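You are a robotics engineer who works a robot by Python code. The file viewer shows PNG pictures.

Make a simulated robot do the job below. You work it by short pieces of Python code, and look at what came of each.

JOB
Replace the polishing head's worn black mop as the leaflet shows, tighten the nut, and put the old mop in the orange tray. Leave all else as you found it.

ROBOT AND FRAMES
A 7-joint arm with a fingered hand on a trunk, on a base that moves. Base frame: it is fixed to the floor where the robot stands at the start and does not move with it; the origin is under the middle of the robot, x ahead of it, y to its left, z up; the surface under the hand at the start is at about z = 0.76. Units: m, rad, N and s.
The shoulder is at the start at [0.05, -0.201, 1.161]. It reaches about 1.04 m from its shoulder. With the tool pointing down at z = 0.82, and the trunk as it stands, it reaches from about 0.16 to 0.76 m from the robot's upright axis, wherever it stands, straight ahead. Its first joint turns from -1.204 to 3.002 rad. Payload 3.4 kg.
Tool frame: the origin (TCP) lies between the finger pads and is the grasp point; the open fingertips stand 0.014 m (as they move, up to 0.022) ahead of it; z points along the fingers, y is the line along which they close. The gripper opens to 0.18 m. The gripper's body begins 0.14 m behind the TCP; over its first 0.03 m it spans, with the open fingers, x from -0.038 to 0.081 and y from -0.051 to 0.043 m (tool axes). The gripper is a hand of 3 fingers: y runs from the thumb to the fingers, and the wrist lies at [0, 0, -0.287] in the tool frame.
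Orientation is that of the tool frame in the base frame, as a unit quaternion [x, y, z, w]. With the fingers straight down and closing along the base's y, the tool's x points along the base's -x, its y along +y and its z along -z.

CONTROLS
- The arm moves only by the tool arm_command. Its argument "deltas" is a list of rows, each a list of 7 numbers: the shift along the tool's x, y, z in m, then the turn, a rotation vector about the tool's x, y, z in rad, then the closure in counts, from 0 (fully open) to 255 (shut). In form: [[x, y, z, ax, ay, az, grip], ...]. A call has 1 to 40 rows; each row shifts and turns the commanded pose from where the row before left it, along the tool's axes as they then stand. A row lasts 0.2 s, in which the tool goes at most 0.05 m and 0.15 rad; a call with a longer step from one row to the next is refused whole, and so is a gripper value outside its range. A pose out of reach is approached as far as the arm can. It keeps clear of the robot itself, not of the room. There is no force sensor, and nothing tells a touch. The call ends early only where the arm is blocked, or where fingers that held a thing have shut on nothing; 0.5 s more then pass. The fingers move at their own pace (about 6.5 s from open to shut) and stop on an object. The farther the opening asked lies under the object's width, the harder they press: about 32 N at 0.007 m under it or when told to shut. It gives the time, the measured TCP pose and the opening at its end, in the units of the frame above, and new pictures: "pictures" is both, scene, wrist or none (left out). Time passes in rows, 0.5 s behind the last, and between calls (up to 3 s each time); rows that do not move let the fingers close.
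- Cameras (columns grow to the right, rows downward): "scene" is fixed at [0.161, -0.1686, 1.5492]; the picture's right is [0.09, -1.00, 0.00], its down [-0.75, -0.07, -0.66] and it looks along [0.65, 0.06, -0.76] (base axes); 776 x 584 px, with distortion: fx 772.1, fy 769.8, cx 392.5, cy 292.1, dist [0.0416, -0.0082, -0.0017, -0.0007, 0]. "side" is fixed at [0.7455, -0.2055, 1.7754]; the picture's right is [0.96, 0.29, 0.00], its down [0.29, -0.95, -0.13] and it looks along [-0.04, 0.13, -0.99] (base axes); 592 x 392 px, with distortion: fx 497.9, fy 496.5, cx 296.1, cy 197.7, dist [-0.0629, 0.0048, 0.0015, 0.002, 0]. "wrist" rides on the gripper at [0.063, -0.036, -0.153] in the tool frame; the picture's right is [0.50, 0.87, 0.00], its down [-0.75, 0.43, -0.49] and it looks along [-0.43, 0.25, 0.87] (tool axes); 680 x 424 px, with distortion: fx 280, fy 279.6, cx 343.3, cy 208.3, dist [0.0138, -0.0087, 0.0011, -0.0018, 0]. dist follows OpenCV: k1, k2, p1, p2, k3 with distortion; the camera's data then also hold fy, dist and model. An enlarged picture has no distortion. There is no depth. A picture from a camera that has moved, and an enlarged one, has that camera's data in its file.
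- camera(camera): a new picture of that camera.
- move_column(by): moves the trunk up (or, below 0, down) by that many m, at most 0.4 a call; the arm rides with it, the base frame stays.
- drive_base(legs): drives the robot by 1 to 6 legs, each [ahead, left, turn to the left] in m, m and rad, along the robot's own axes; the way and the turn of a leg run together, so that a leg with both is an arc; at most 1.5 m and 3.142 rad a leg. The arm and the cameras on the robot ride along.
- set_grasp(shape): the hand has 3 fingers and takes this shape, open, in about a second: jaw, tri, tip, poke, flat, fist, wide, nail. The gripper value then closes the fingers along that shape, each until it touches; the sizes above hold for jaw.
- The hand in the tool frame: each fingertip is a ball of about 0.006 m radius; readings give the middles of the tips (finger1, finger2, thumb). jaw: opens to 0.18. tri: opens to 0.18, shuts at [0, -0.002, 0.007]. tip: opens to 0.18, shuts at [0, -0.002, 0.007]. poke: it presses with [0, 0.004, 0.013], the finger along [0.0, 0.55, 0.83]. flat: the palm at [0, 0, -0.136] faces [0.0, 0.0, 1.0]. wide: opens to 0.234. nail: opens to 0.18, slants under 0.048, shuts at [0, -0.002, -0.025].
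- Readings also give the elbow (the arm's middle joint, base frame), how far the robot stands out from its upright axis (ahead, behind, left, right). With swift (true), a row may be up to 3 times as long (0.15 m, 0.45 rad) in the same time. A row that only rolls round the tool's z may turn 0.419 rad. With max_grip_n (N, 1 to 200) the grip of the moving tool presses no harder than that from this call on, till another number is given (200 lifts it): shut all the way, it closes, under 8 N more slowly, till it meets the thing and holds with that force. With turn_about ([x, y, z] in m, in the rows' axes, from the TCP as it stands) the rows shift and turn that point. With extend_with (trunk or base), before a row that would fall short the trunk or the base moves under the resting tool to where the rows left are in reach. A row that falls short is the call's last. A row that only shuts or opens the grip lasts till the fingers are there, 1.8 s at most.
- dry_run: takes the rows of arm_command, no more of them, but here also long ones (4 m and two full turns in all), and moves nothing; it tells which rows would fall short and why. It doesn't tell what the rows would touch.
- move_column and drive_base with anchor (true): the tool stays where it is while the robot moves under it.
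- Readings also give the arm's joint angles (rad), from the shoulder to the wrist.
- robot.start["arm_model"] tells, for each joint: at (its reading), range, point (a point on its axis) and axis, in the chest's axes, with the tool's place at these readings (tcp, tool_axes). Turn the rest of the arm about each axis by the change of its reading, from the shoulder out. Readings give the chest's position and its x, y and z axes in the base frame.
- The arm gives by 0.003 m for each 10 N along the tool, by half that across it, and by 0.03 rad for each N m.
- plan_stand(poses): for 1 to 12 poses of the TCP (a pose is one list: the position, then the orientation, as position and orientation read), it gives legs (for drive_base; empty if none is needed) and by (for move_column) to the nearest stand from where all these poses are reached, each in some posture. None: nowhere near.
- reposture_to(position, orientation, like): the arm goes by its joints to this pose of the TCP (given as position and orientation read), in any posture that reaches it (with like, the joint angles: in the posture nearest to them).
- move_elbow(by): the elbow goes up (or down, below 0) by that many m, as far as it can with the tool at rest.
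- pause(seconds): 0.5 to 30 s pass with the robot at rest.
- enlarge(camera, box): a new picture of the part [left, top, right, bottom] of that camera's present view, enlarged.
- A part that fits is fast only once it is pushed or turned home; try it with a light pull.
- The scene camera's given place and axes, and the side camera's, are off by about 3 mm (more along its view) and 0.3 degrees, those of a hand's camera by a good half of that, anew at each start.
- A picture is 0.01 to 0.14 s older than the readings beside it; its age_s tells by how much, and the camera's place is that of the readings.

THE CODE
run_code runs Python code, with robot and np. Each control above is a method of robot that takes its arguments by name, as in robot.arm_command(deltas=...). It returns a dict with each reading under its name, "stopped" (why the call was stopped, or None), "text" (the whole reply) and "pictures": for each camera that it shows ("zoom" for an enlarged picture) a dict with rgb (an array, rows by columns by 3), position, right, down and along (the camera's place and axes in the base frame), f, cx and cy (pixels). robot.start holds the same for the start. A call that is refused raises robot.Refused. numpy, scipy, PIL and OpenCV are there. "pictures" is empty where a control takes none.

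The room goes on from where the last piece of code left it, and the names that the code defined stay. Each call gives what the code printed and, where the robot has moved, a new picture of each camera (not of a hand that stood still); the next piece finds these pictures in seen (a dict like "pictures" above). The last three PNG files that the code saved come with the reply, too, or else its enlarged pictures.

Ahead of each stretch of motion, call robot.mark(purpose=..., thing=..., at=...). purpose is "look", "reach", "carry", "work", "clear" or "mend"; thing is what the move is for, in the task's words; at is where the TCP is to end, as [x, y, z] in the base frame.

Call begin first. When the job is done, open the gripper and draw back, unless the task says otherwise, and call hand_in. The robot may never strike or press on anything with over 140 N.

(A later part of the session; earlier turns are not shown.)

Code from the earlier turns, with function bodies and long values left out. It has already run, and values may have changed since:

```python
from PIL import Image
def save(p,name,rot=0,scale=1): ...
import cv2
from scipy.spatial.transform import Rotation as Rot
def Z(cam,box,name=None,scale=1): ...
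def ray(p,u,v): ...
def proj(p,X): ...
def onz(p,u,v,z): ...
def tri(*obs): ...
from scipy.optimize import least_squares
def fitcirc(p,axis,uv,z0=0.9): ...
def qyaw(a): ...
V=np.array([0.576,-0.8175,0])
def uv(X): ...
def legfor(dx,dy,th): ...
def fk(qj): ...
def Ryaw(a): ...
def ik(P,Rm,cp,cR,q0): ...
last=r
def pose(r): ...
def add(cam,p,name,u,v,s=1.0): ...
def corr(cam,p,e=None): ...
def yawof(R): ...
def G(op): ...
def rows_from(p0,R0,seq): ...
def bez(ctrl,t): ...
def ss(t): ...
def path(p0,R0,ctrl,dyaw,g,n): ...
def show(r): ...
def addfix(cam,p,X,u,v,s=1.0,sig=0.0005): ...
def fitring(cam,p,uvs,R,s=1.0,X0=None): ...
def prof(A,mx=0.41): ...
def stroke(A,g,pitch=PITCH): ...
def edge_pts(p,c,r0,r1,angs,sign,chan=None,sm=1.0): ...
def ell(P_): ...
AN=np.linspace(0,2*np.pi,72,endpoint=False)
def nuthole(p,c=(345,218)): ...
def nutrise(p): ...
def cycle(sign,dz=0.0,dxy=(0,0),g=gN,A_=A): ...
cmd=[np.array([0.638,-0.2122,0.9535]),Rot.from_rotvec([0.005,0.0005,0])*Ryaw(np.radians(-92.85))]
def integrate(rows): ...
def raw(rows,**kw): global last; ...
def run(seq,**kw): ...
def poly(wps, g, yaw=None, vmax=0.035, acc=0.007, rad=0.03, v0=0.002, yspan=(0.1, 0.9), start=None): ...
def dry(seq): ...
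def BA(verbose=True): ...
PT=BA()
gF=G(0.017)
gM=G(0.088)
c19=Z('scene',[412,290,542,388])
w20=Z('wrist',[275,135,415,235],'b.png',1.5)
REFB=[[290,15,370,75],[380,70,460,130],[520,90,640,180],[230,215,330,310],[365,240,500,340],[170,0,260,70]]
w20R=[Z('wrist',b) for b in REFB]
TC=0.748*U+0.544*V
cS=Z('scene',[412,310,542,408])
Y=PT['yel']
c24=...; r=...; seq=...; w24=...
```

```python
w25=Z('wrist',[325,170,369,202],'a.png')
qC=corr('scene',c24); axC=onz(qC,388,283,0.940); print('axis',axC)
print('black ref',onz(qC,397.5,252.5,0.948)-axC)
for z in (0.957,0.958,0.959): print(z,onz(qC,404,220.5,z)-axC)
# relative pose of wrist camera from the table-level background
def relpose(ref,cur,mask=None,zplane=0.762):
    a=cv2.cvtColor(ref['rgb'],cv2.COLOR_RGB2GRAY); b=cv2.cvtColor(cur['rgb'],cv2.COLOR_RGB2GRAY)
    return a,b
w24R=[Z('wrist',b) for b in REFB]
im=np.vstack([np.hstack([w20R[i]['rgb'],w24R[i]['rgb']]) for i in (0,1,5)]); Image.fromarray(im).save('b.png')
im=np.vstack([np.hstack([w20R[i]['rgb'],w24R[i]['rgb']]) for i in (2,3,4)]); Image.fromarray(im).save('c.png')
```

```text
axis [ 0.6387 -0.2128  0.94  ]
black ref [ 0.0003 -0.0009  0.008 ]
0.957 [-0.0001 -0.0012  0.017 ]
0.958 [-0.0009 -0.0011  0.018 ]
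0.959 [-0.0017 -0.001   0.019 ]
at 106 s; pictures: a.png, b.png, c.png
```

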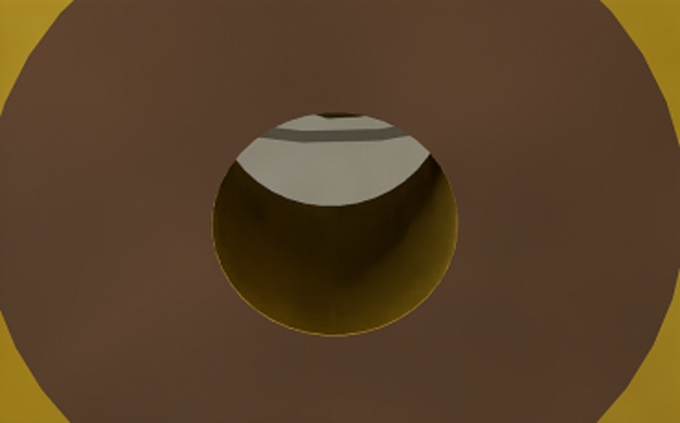

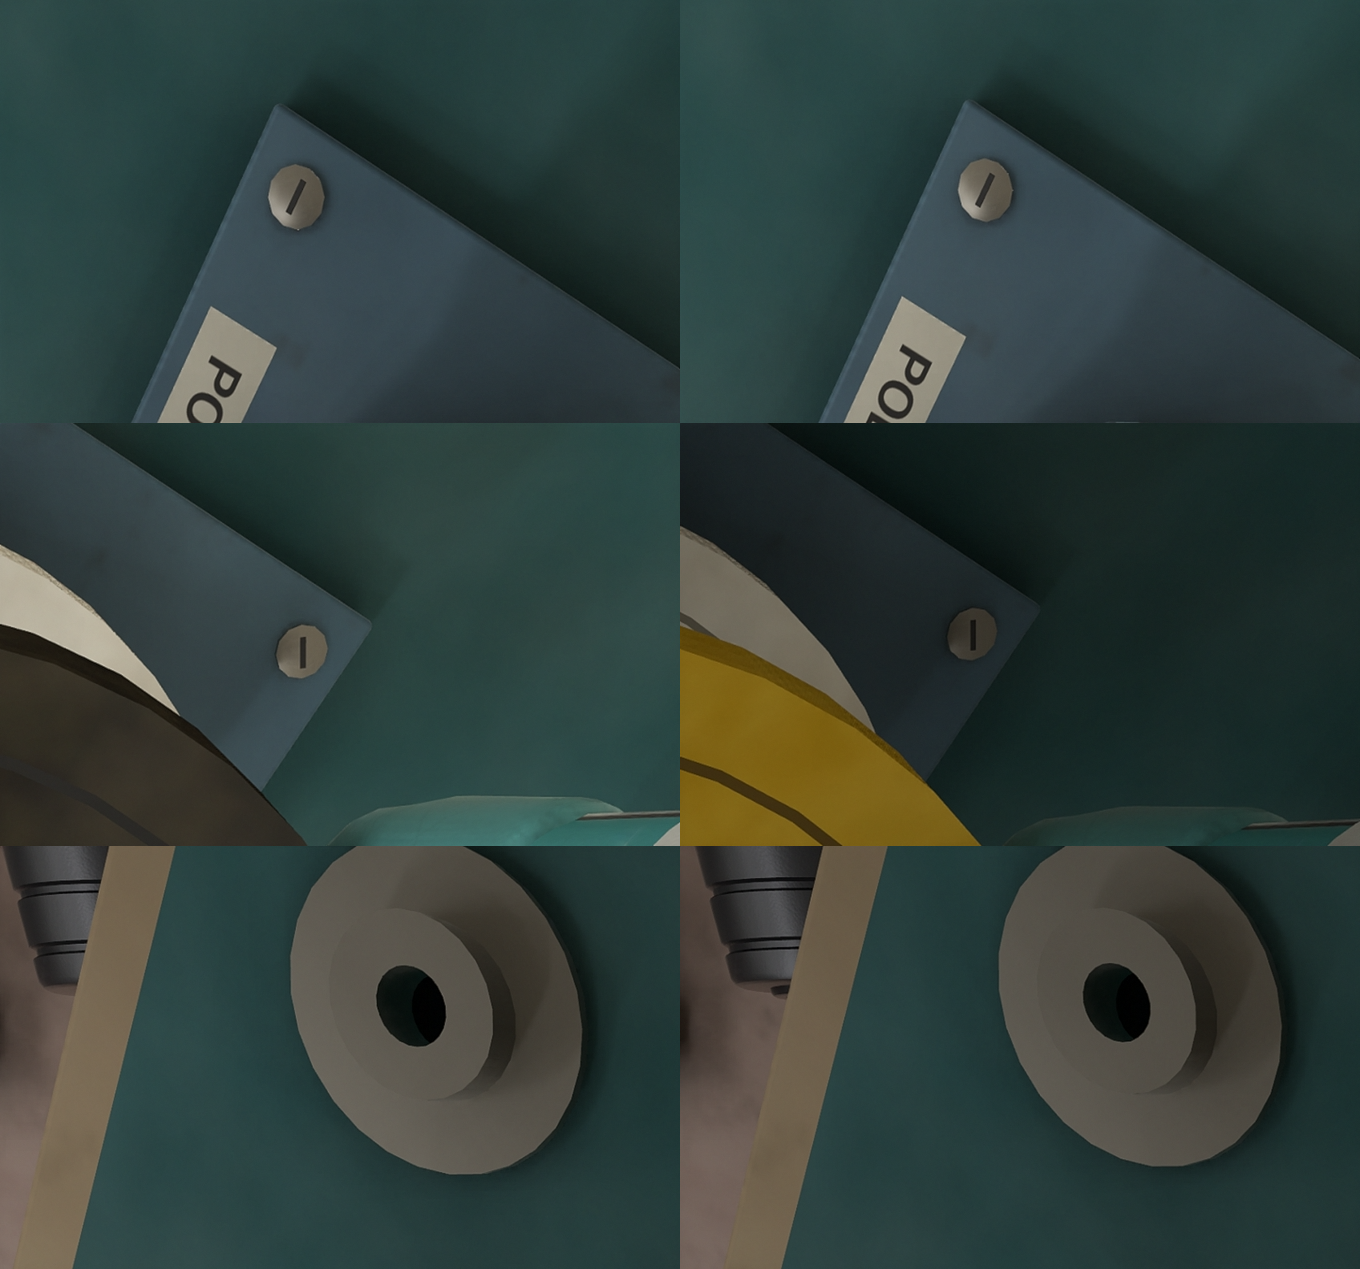

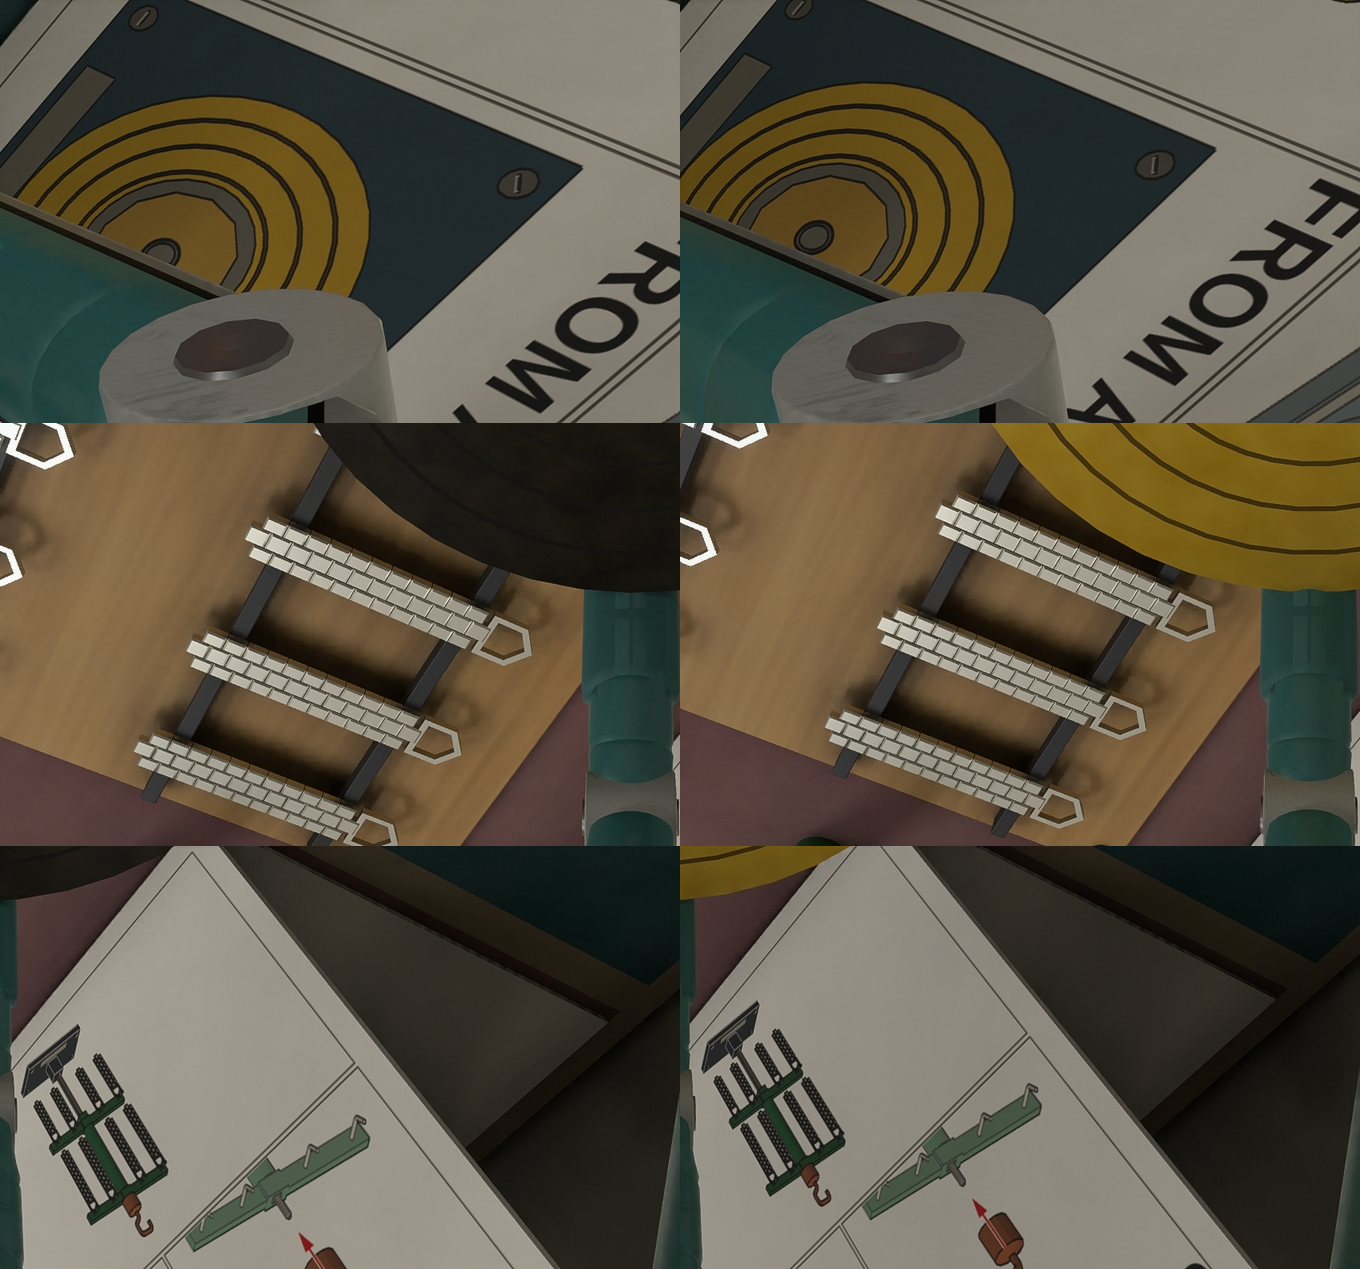

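```python
def adj(p,e,c):
    q=dict(corr('wrist',p)); Rr=Rot.from_rotvec(e[3:])
    q['position']=c+Rr.apply(q['position']-c)+e[:3]
    for k in('right','down','along'): q[k]=Rr.apply(q[k])
    return q
def onleaf(q,u,v):
    o,d=ray(q,u,v); n=V-np.array([0,0,0.56]); return o+d*((0.692-0.56*0.76)-o@n)/(d@n)
M=[(0,(296,197),(305,190),0.7707),(0,(211,306),(222,296),0.769),(0,(277,348),(286,337),0.769),(1,(303,229.5),(293,212),0.7707),(5,(411,160),(436.5,156.5),0.776),
   (2,(517.5,184),(475,165),None),(2,(143,18),(118,6),None),(3,(245,116),(255,93),0.79),(3,(134,326),(145,302),0.79),(3,(531,231),(535,209),0.79),(4,(648,139),(635,116),0.76)]
XW=[(onz(corr('wrist',w20R[i]),*a,z) if z else onleaf(corr('wrist',w20R[i]),*a)) for i,a,b,z in M]
c_=pose(last)[0]
def res(e): return np.concatenate([(proj(adj(w24R[m[0]],e,c_),X)[0]-m[2]) for m,X in zip(M,XW)])
so=least_squares(res,np.zeros(6),x_scale=1e-3); print(so.x,so.fun.round(1))
def brown(p,c=(347,216),sign=1,chan=None): return edge_pts(p,np.array(c,float),90,125,AN,sign,chan)
def ring(q,uvs,R,X0):
    so_=least_squares(lambda x:[np.linalg.norm(onz(q,u,v,x[2])[:2]-x[:2])-R for u,v in uvs],X0,x_scale=1e-3,loss='soft_l1',f_scale=1e-4); return so_.x
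Hb=ring(corr('wrist',w20),brown(w20,sign=-1),0.016,c_); Hy=ring(adj(w24,so.x,c_),brown(w24),0.016,c_)
print(Hb,Hy,Hy-Hb)
q20=corr('wrist',w20); print('spindle in ref',onz(q20,513/1.5,294/1.5,Hb[2]-0.008))
```

```text
[-0.0008 -0.0015  0.001   0.0003 -0.0018  0.0018] [-0.1  0.  -0.   0.1  0.  -0.   0.2 -0.2 -0.3 -0.2 -0.3 -0.5  0.3  1.   0.3  0.8  0.1  0.4 -0.  -1.8  0.2  0.5]
[ 0.6386 -0.2136  0.9488] [ 0.6365 -0.2141  0.9589] [-0.0021 -0.0005  0.01  ]
spindle in ref [ 0.6379 -0.213   0.9408]
at 106 s; pictures: none, as the robot has not moved
```

```python
p=cmd[0].copy(); R=cmd[1]
seq=[(p+d,R,gM) for d in ([0.001,0.0008,-0.0007],[0.0013,0.0011,-0.002],[0.0013,0.0011,-0.004],[0.0013,0.0011,-0.006],[0.0013,0.0011,-0.008])]
r=run(seq)
w26=Z('wrist',[275,135,415,235],'a.png',1.5); c26=Z('scene',[412,290,542,388],'b.png')
```

```text
t 107.3 stop None p [ 0.6381 -0.2109  0.9486] yaw -144.8 tilt [-0.0025  0.0013] open 0.0906
  tips [[0.0459, 0.026, 0.0068], [-0.0451, 0.0268, 0.0069], [-0.0004, -0.0516, 0.0068]] 
  q [1.904, 1.239, -1.642, 1.901, -1.459, 1.688, -1.936] elbow [0.3067, -0.3196, 1.1956] base [0.3422, 0.2645, -0.422] chest [0.3746, 0.2448, 1.1626]
  cmd [ 0.6393 -0.2115  0.948 ] read-cmd [-0.0012  0.0006  0.0006 -0.0025  0.0013  0.0029]
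at 107 s; pictures: scene, wrist, side, a.png, b.png
```

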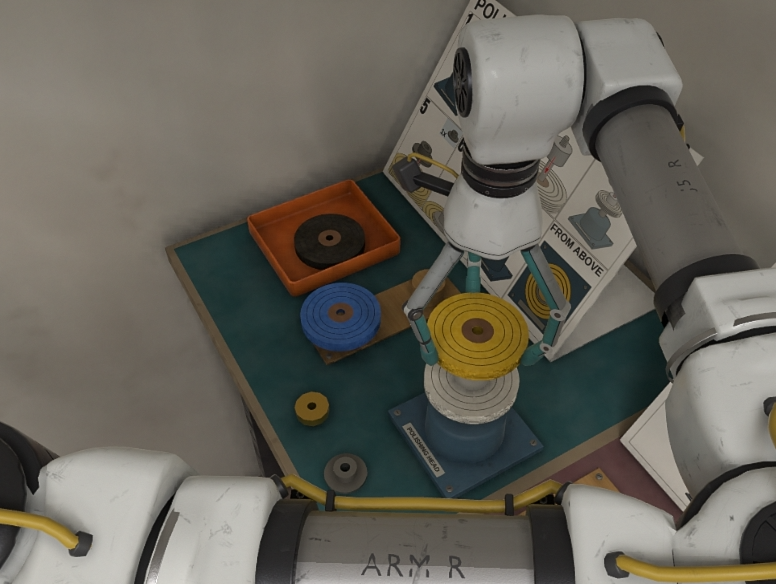

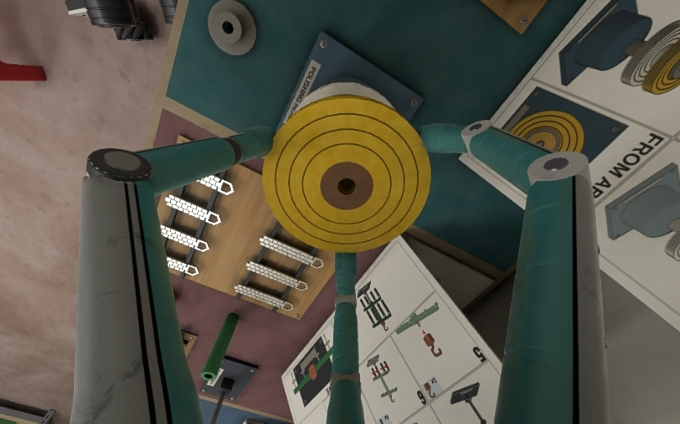

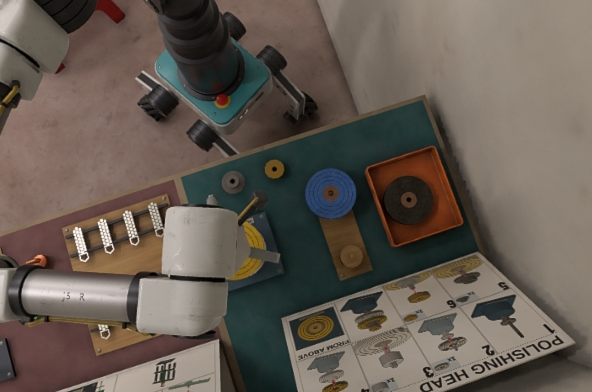

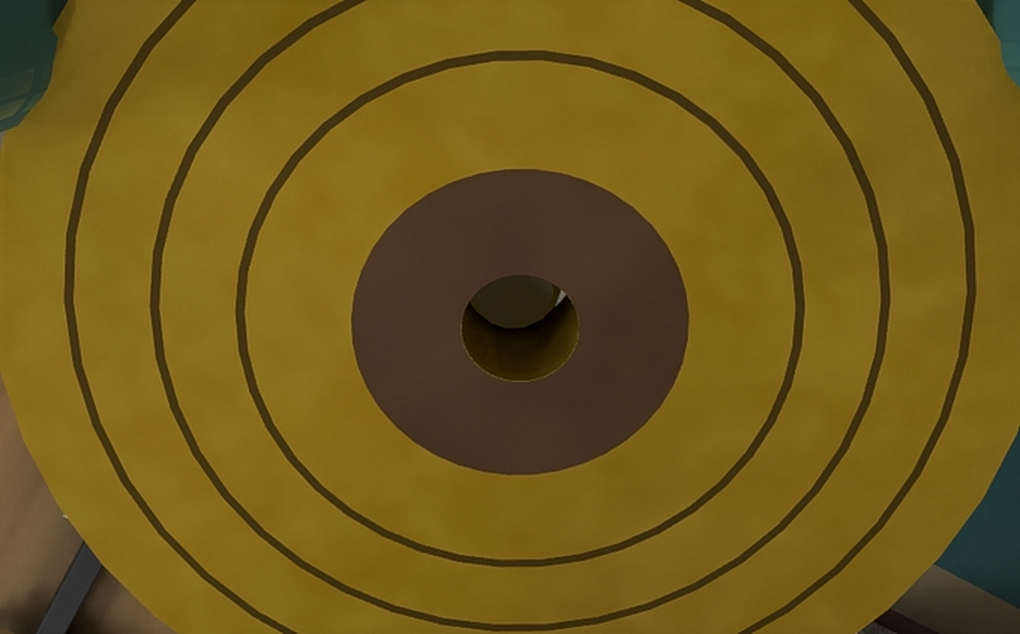

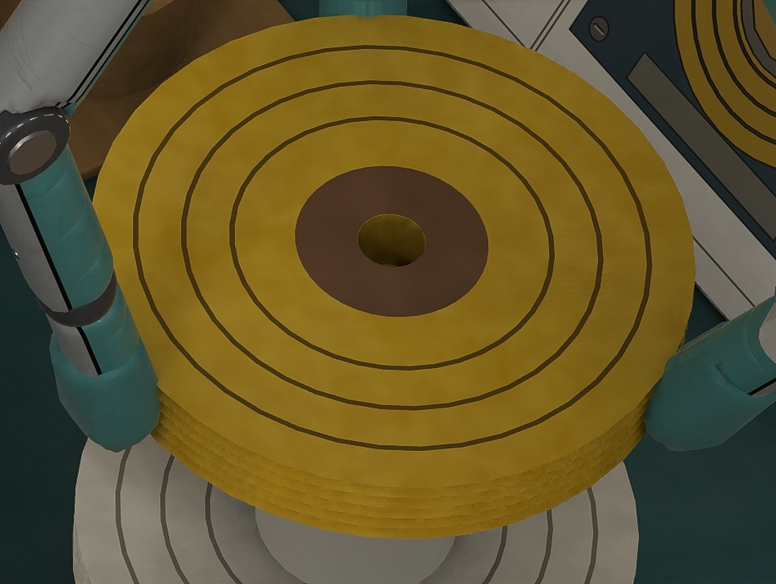

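```python
p=cmd[0].copy(); R=cmd[1]
zs=np.cumsum([0.002,0.005,0.007,0.008,0.008,0.006,0.004,0.0025,0.0012])
seq=[(p+[-0.0007,-0.0003,-z],R,gM) for z in zs]
r=run(seq)
w27=Z('wrist',[275,135,415,235],'a.png',1.5); c27=Z('scene',[412,290,542,388],'b.png'); save(c19,'c.png')
```

```text
t 109.3 stop None p [ 0.6382 -0.2121  0.9066] yaw -144.8 tilt [-0.0038 -0.0012] open 0.0905
  tips [[0.046, 0.0274, 0.007], [-0.0453, 0.0259, 0.0075], [-0.0004, -0.0516, 0.0068]] 
  q [1.873, 1.253, -1.709, 1.922, -1.504, 1.597, -1.936] elbow [0.3051, -0.3281, 1.1833] base [0.3422, 0.2645, -0.422] chest [0.3736, 0.2459, 1.1635]
  cmd [ 0.6386 -0.2118  0.9043] read-cmd [-0.0004 -0.0003  0.0023 -0.0038 -0.0012  0.0029]
at 109 s; pictures: scene, wrist, side, a.png, b.png, c.png
```

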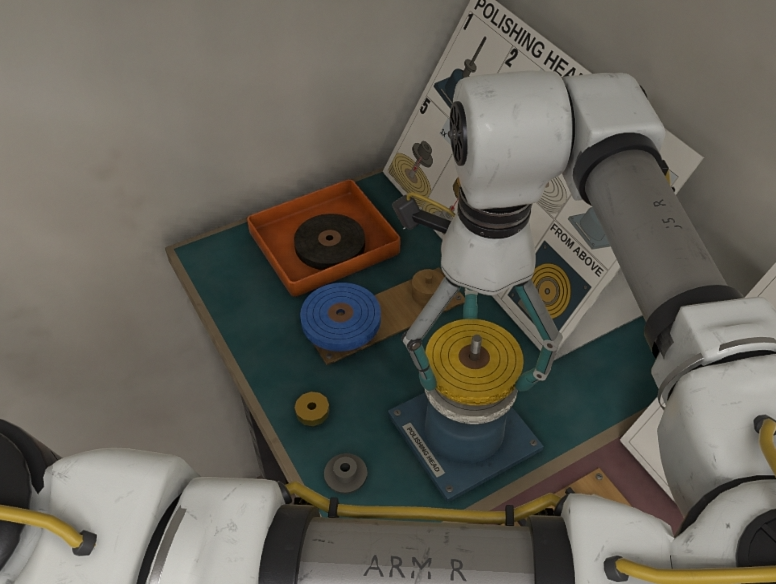

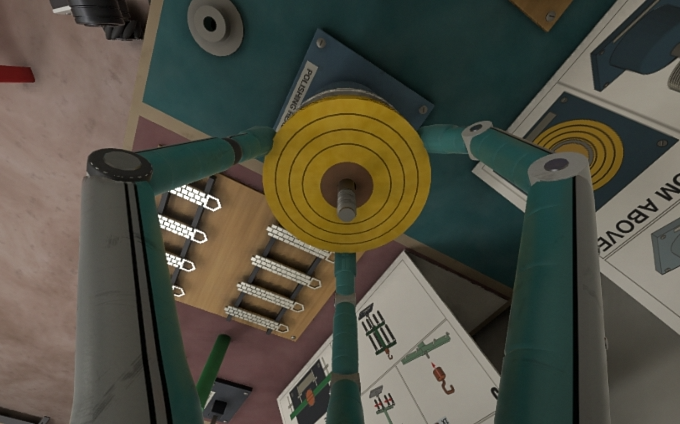

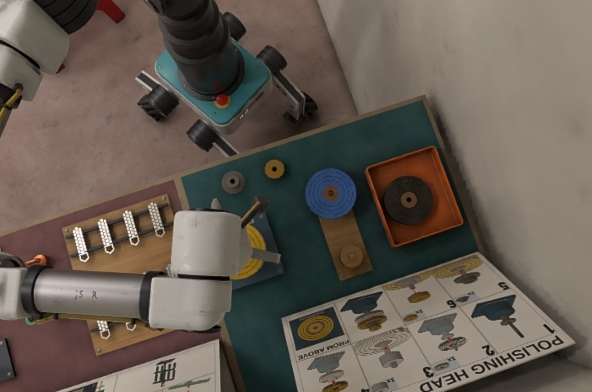

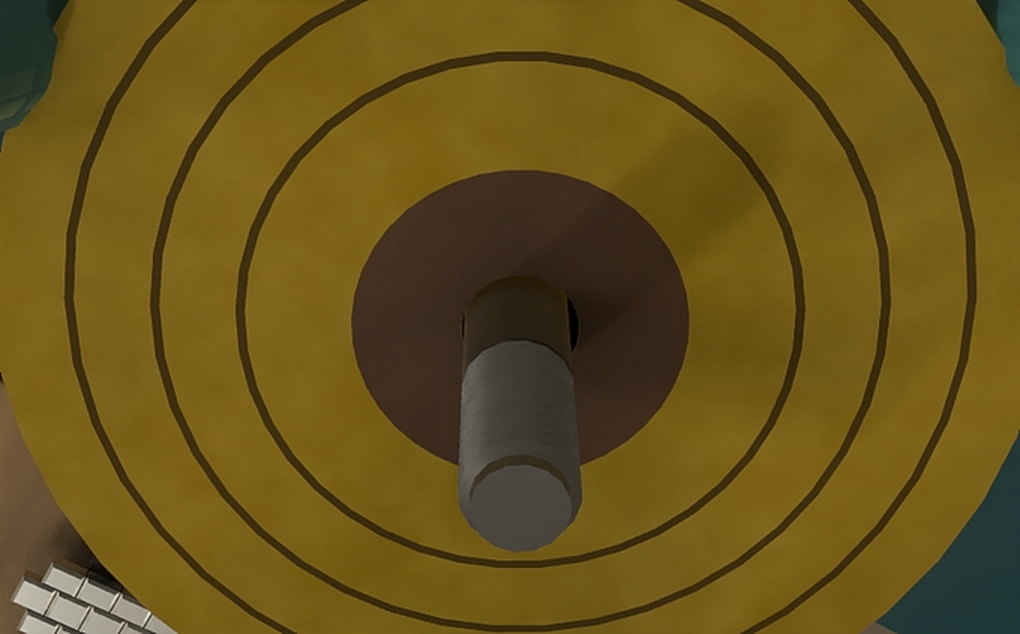

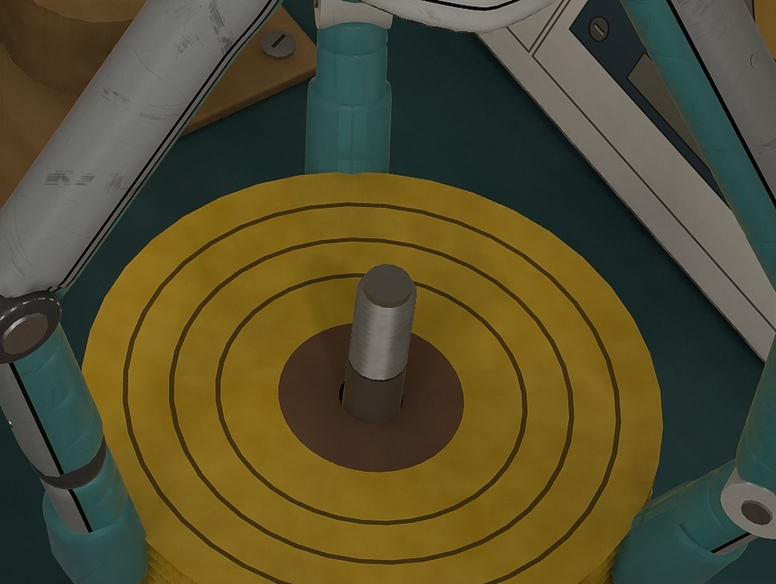

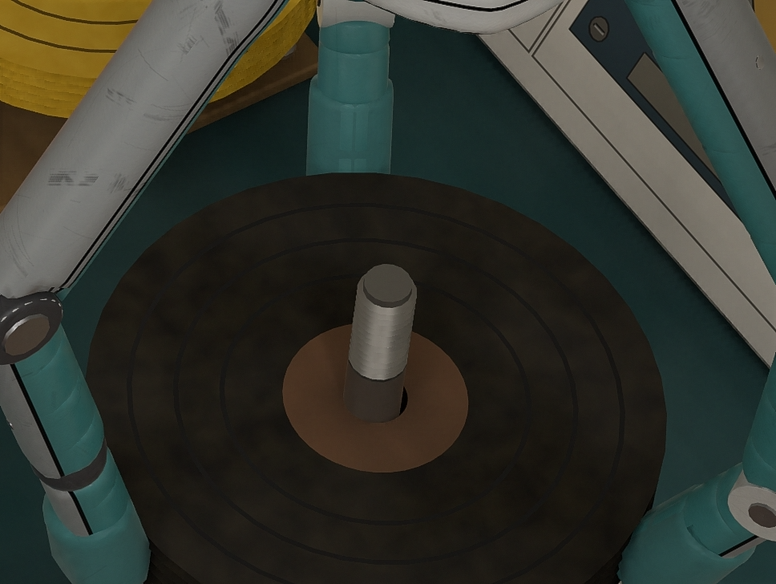

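```python
robot.mark(purpose='clear',thing='yellow mop',at=[0.6386,-0.2118,0.9055])
r=raw([[0,0,0,0,0,0,G(0.116)]])
robot.mark(purpose='reach',thing='flange',at=[0.572,-0.082,0.778])
F0=np.array([0.5722,-0.0819])
seq=poly([[cmd[0][0],cmd[0][1],0.985],[F0[0],F0[1],0.96],[F0[0],F0[1],0.7763]],lambda f,p:G(0.116) if (f<0.3 and p[2]<0.935) else G(0.04),rad=[0.025,0.05],vmax=0.03,acc=0.005)
print(len(seq))
r=run(seq)
w28=Z('wrist',[275,135,415,235],'a.png',1.5); c28=Z('scene',[280,420,410,518],'b.png')
```

```text
t 110.7 stop None p [ 0.639  -0.2116  0.9054] yaw -145.0 tilt [-0.0025  0.0013] open 0.114
  tips [[0.0558, 0.0321, 0.0068], [-0.0548, 0.0325, 0.0066], [-0.0003, -0.0639, 0.0066]] 
  q [1.871, 1.253, -1.71, 1.922, -1.506, 1.595, -1.936] elbow [0.3051, -0.3281, 1.1833] base [0.3422, 0.2645, -0.422] chest [0.3736, 0.2458, 1.1635]
  cmd [ 0.6386 -0.2118  0.9043] read-cmd [ 0.0004  0.0002  0.0011 -0.0025  0.0013  0.0004]
20
t 115.6 stop None p [ 0.5729 -0.0826  0.7777] yaw -144.8 tilt [-0.0038 -0.0012] open 0.0396
  tips [[0.0221, 0.0134, 0.0065], [-0.0231, 0.0132, 0.007], [-0.0002, -0.0262, 0.0082]] 
  q [1.656, 1.182, -1.852, 2.274, -1.777, 1.354, -1.484] elbow [0.3292, -0.3228, 1.1515] base [0.3422, 0.2645, -0.422] chest [0.3735, 0.2461, 1.1639]
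  cmd [ 0.5722 -0.0819  0.7763] read-cmd [ 0.0007 -0.0007  0.0014 -0.0038 -0.0012  0.0029]
at 116 s; pictures: scene, wrist, side, a.png, b.png
```

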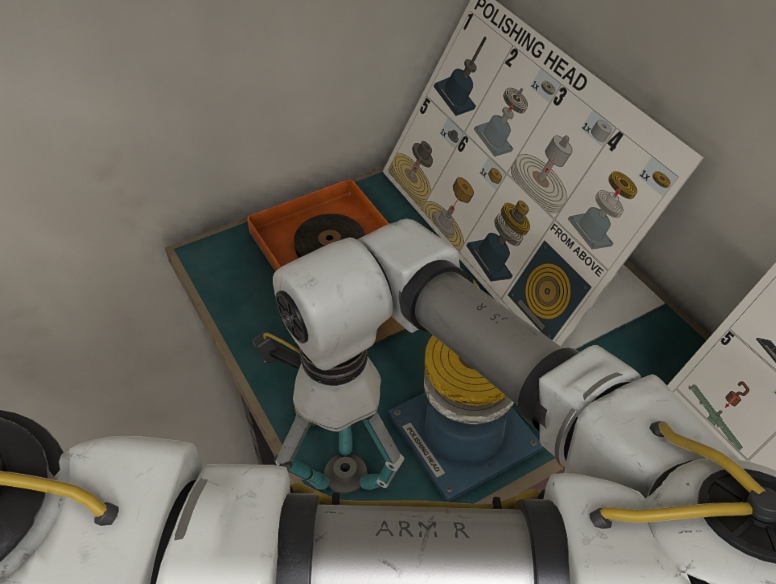

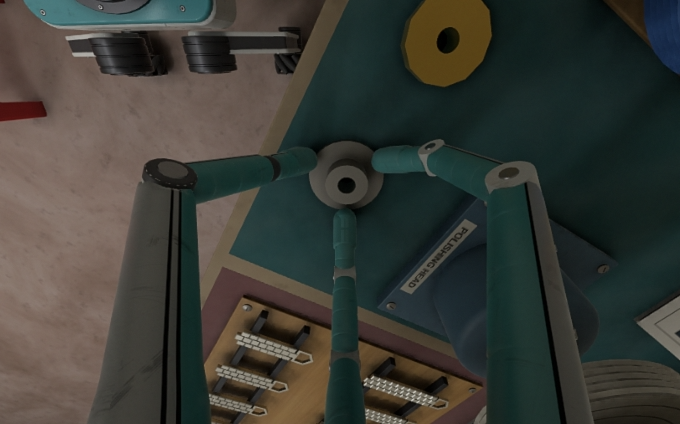

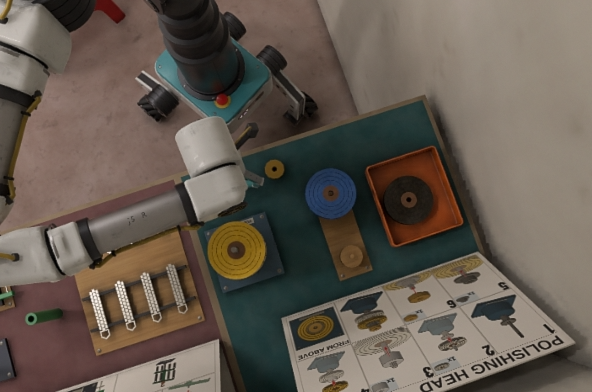

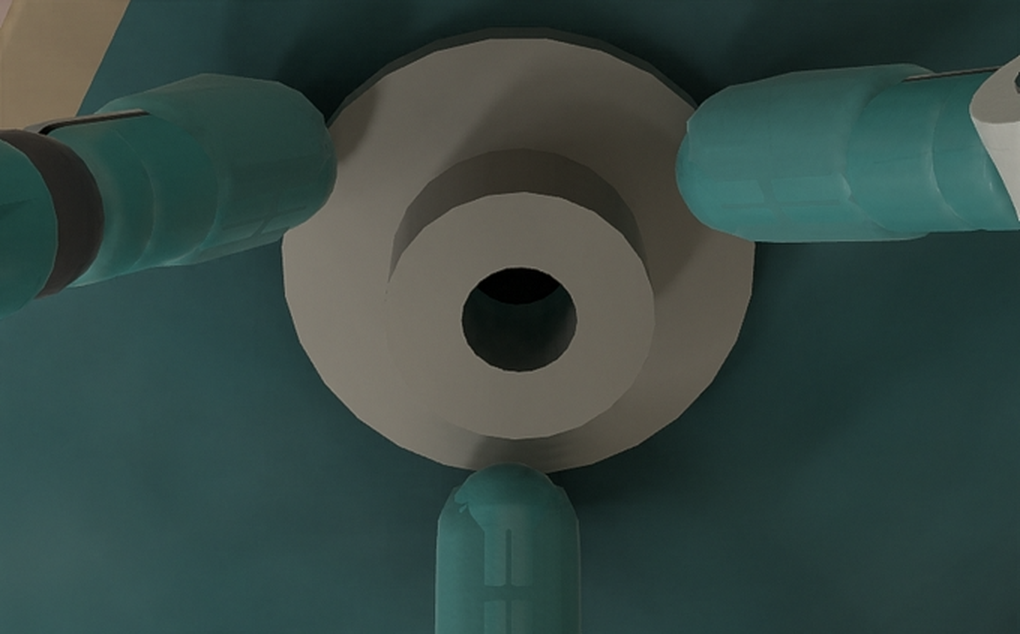

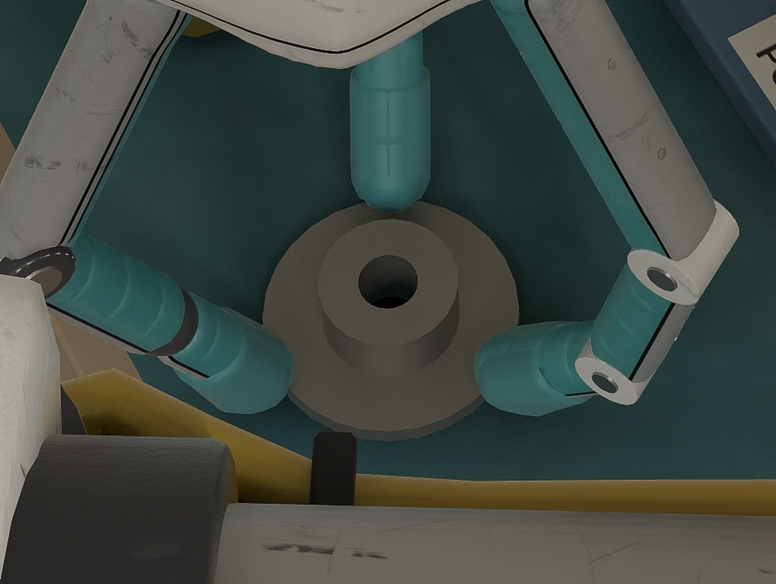

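```python
r=raw([[-0.0007,0.0004,0,0,0,0,gF]]+[[0,0,0,0,0,0,gF]]*3,max_grip_n=18)
w29=Z('wrist',[275,135,415,235],'a.png',1.5)
if 0.02<r['opening']<0.033 and not r['stopped']:
    robot.mark(purpose='carry',thing='flange',at=[0.6385,-0.2126,0.925])
    seq=poly([[cmd[0][0],cmd[0][1],0.965],[0.6385,-0.2121,0.988],[0.6385,-0.2121,0.9595]],gF,rad=[0.05,0.02],vmax=0.03,acc=0.005)
    r=run(seq)
    w30=Z('wrist',[275,135,415,235],'b.png',1.5); c30=Z('scene',[412,290,542,388],'c.png'); w30R=[Z('wrist',b) for b in REFB]
```

```text
t 117.0 stop None p [ 0.5728 -0.0828  0.7764] yaw -144.8 tilt [-0.0064 -0.0062] open 0.0347
  tips [[0.0223, 0.0118, 0.0078], [-0.0199, 0.0122, 0.0066], [-0.0002, -0.0225, 0.0077]] 
  q [1.658, 1.187, -1.852, 2.276, -1.78, 1.354, -1.487] elbow [0.3293, -0.3224, 1.1516] base [0.3422, 0.2645, -0.422] chest [0.3736, 0.2473, 1.1643]
  cmd [ 0.5719 -0.0826  0.7763] read-cmd [ 0.0009 -0.0002  0.0001 -0.0064 -0.0062  0.0029]
at 117 s; pictures: scene, wrist, side, a.png
```

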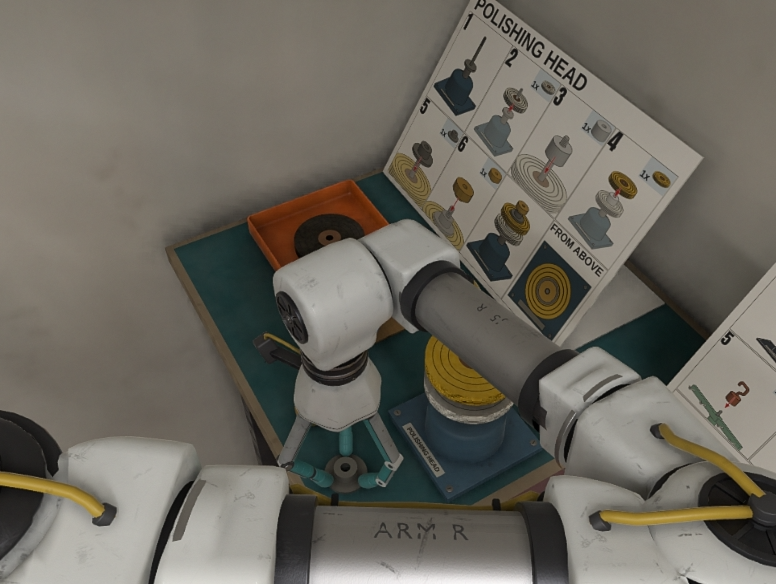

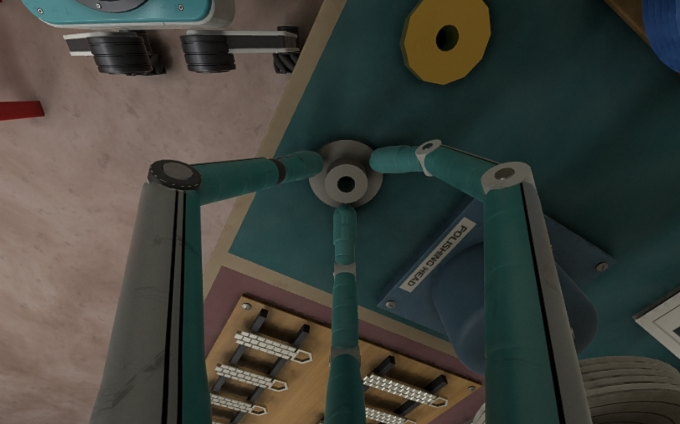

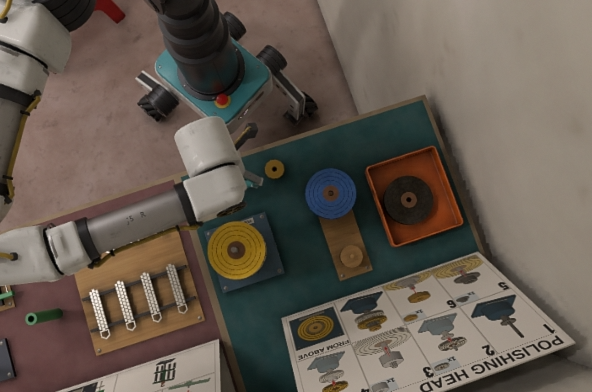

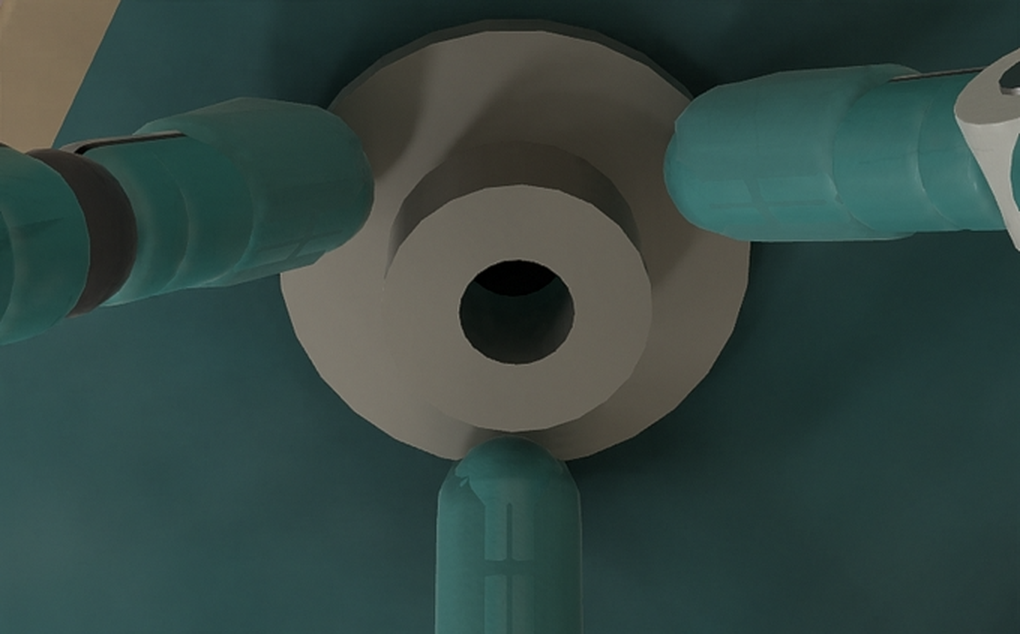

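```python
robot.mark(purpose='mend',thing='flange',at=[0.572,-0.0826,0.779])
r=raw([[0,0,-0.001,0,0,0,G(0.039)],[0,0,-0.001,0,0,0,G(0.039)],[0,0,0,0,0,0,G(0.039)]]+[[0,0,0,0,0,0,gF]]*3)
w29=Z('wrist',[275,135,415,235],'a.png',1.5); c29=Z('scene',[280,420,410,518],'b.png')
```

```text
t 118.8 stop None p [ 0.5735 -0.0837  0.7792] yaw -144.7 tilt [-0.0019 -0.0006] open 0.0265
  tips [[0.014, 0.0079, 0.0062], [-0.013, 0.0072, 0.0049], [0.0002, -0.0158, 0.0047]] 
  q [1.66, 1.185, -1.85, 2.274, -1.773, 1.358, -1.489] elbow [0.3293, -0.3224, 1.1516] base [0.3422, 0.2645, -0.422] chest [0.3732, 0.2458, 1.1641]
  cmd [ 0.5719 -0.0826  0.7783] read-cmd [ 0.0016 -0.0011  0.0009 -0.0019 -0.0006  0.0048]
at 119 s; pictures: scene, wrist, side, a.png, b.png
```

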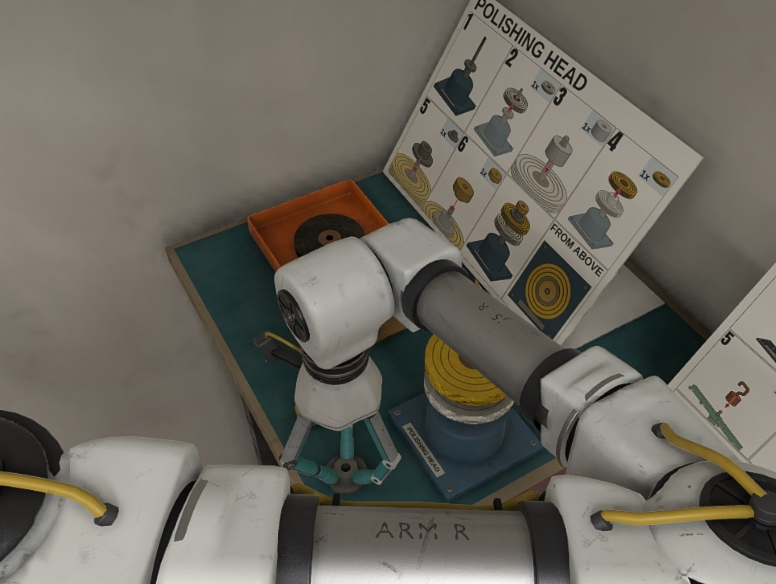

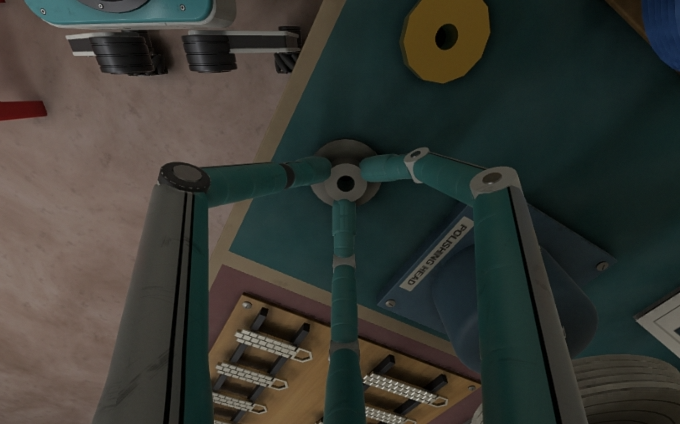

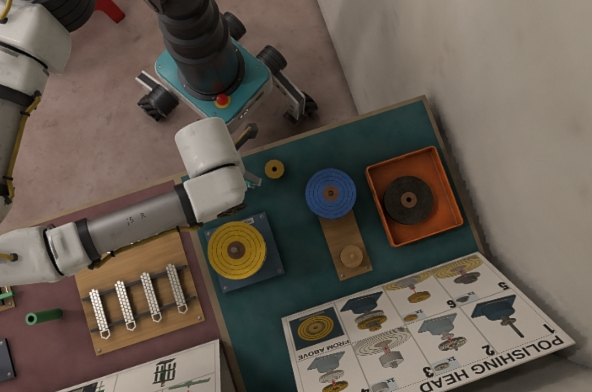

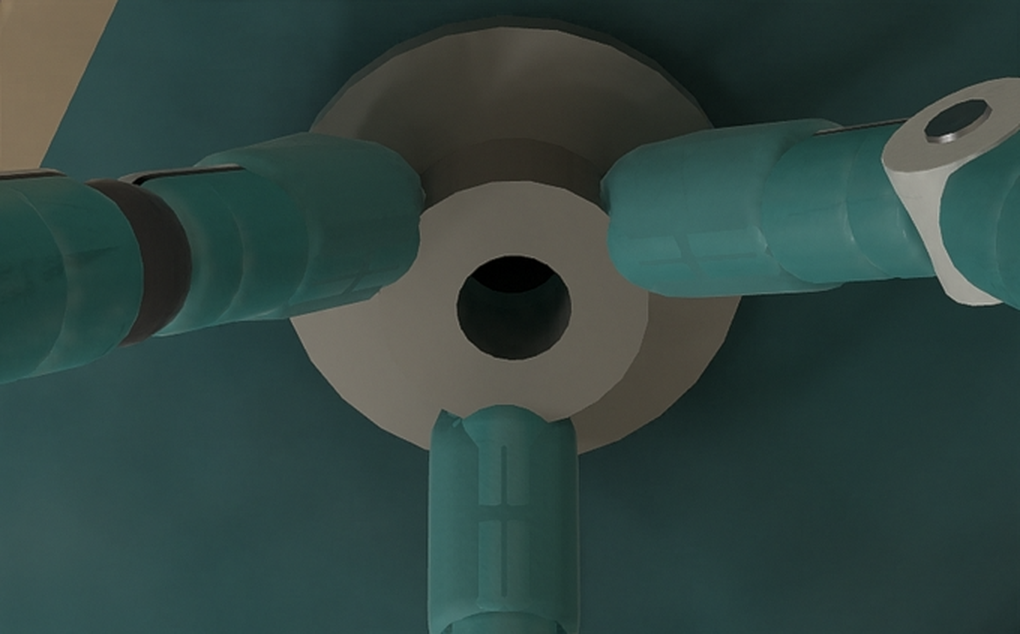

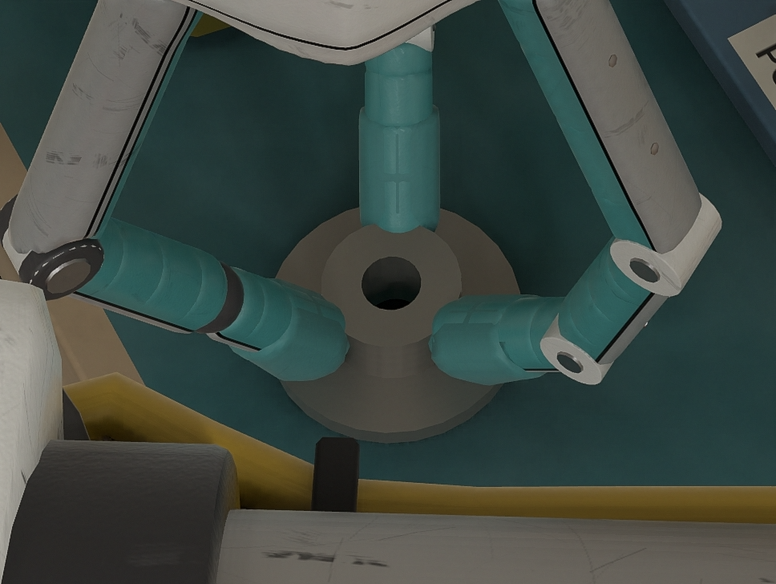

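```python
robot.mark(purpose='carry',thing='flange',at=[0.6385,-0.2126,0.926])
seq=poly([[cmd[0][0],cmd[0][1],0.965],[0.6386,-0.2119,0.99],[0.6386,-0.2119,0.9608]],gF,rad=[0.05,0.02],vmax=0.03,acc=0.005)
r=run(seq)
w30=Z('wrist',[275,135,415,235],'a.png',1.5); c30=Z('scene',[412,290,542,388],'b.png'); w30R=[Z('wrist',b) for b in REFB]
w31=Z('wrist',[325,168,369,200],'c.png')
def track(refs,curs,c):
    # landmarks from the reference enlargements, found again by template matching
    out=[]
    for m,X in zip(M,XW):
        i=m[0]
        if i==5: continue
        u,v=m[2]; a=cv2.cvtColor(refs[i]['rgb'],cv2.COLOR_RGB2GRAY).astype(np.float32); b=cv2.cvtColor(curs[i]['rgb'],cv2.COLOR_RGB2GRAY).astype(np.float32)
        if min(u,v)<22 or u>657 or v>400: continue
        g=proj(corr('wrist',curs[i]),X)[0]
        t=cv2.getRectSubPix(a,(41,41),(float(u),float(v))); s_=cv2.getRectSubPix(b,(101,101),(float(g[0]),float(g[1])))
        cc=cv2.matchTemplate(s_,t,cv2.TM_CCOEFF_NORMED); cc=cv2.resize(cc,None,fx=5,fy=5,interpolation=cv2.INTER_CUBIC); _,mx,_,loc=cv2.minMaxLoc(cc)
        if mx>0.8: out.append((i,X,g+(np.array(loc)+0.5)/5-0.5-30))
    so=least_squares(lambda e:np.concatenate([proj(adj(curs[i],e,c),X)[0]-o for i,X,o in out]),np.zeros(6),x_scale=1e-3,loss='soft_l1')
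    print(len(out),so.x,np.abs(so.fun).max()); return so.x
c_=pose(last)[0]; e30=track(w24R,w30R,c_)
lum=lambda im: im.sum(2)
hp=edge_pts(w30,np.array([343.,205]),22,52,AN,1,lum); print(ell(hp))
Hf=ring(adj(w30,e30,c_),hp,0.0054,c_); print('hole',Hf,'spindle in this frame ~ (0.6380,-0.2129)')
```

```text
t 122.9 stop None p [ 0.6386 -0.2112  0.96  ] yaw -144.7 tilt [-0.0025  0.0013] open 0.0265
  tips [[0.014, 0.0079, 0.0062], [-0.0127, 0.0084, 0.0044], [0.0002, -0.0158, 0.0047]] 
  q [1.93, 1.237, -1.639, 1.895, -1.443, 1.712, -1.939] elbow [0.3042, -0.3208, 1.1982] base [0.3422, 0.2645, -0.422] chest [0.374, 0.2453, 1.1624]
  cmd [ 0.6386 -0.2119  0.9608] read-cmd [ 0.      0.0007 -0.0008 -0.0025  0.0013  0.0048]
8 [-0.0005 -0.003   0.0013  0.0031 -0.0037  0.0007] 1.9755255994800507
[344.6758 203.8533  34.7263  38.1581  53.    ]
hole [ 0.638  -0.2121  0.963 ] spindle in this frame ~ (0.6380,-0.2129)
at 123 s; pictures: scene, wrist, side, a.png, b.png, c.png
```

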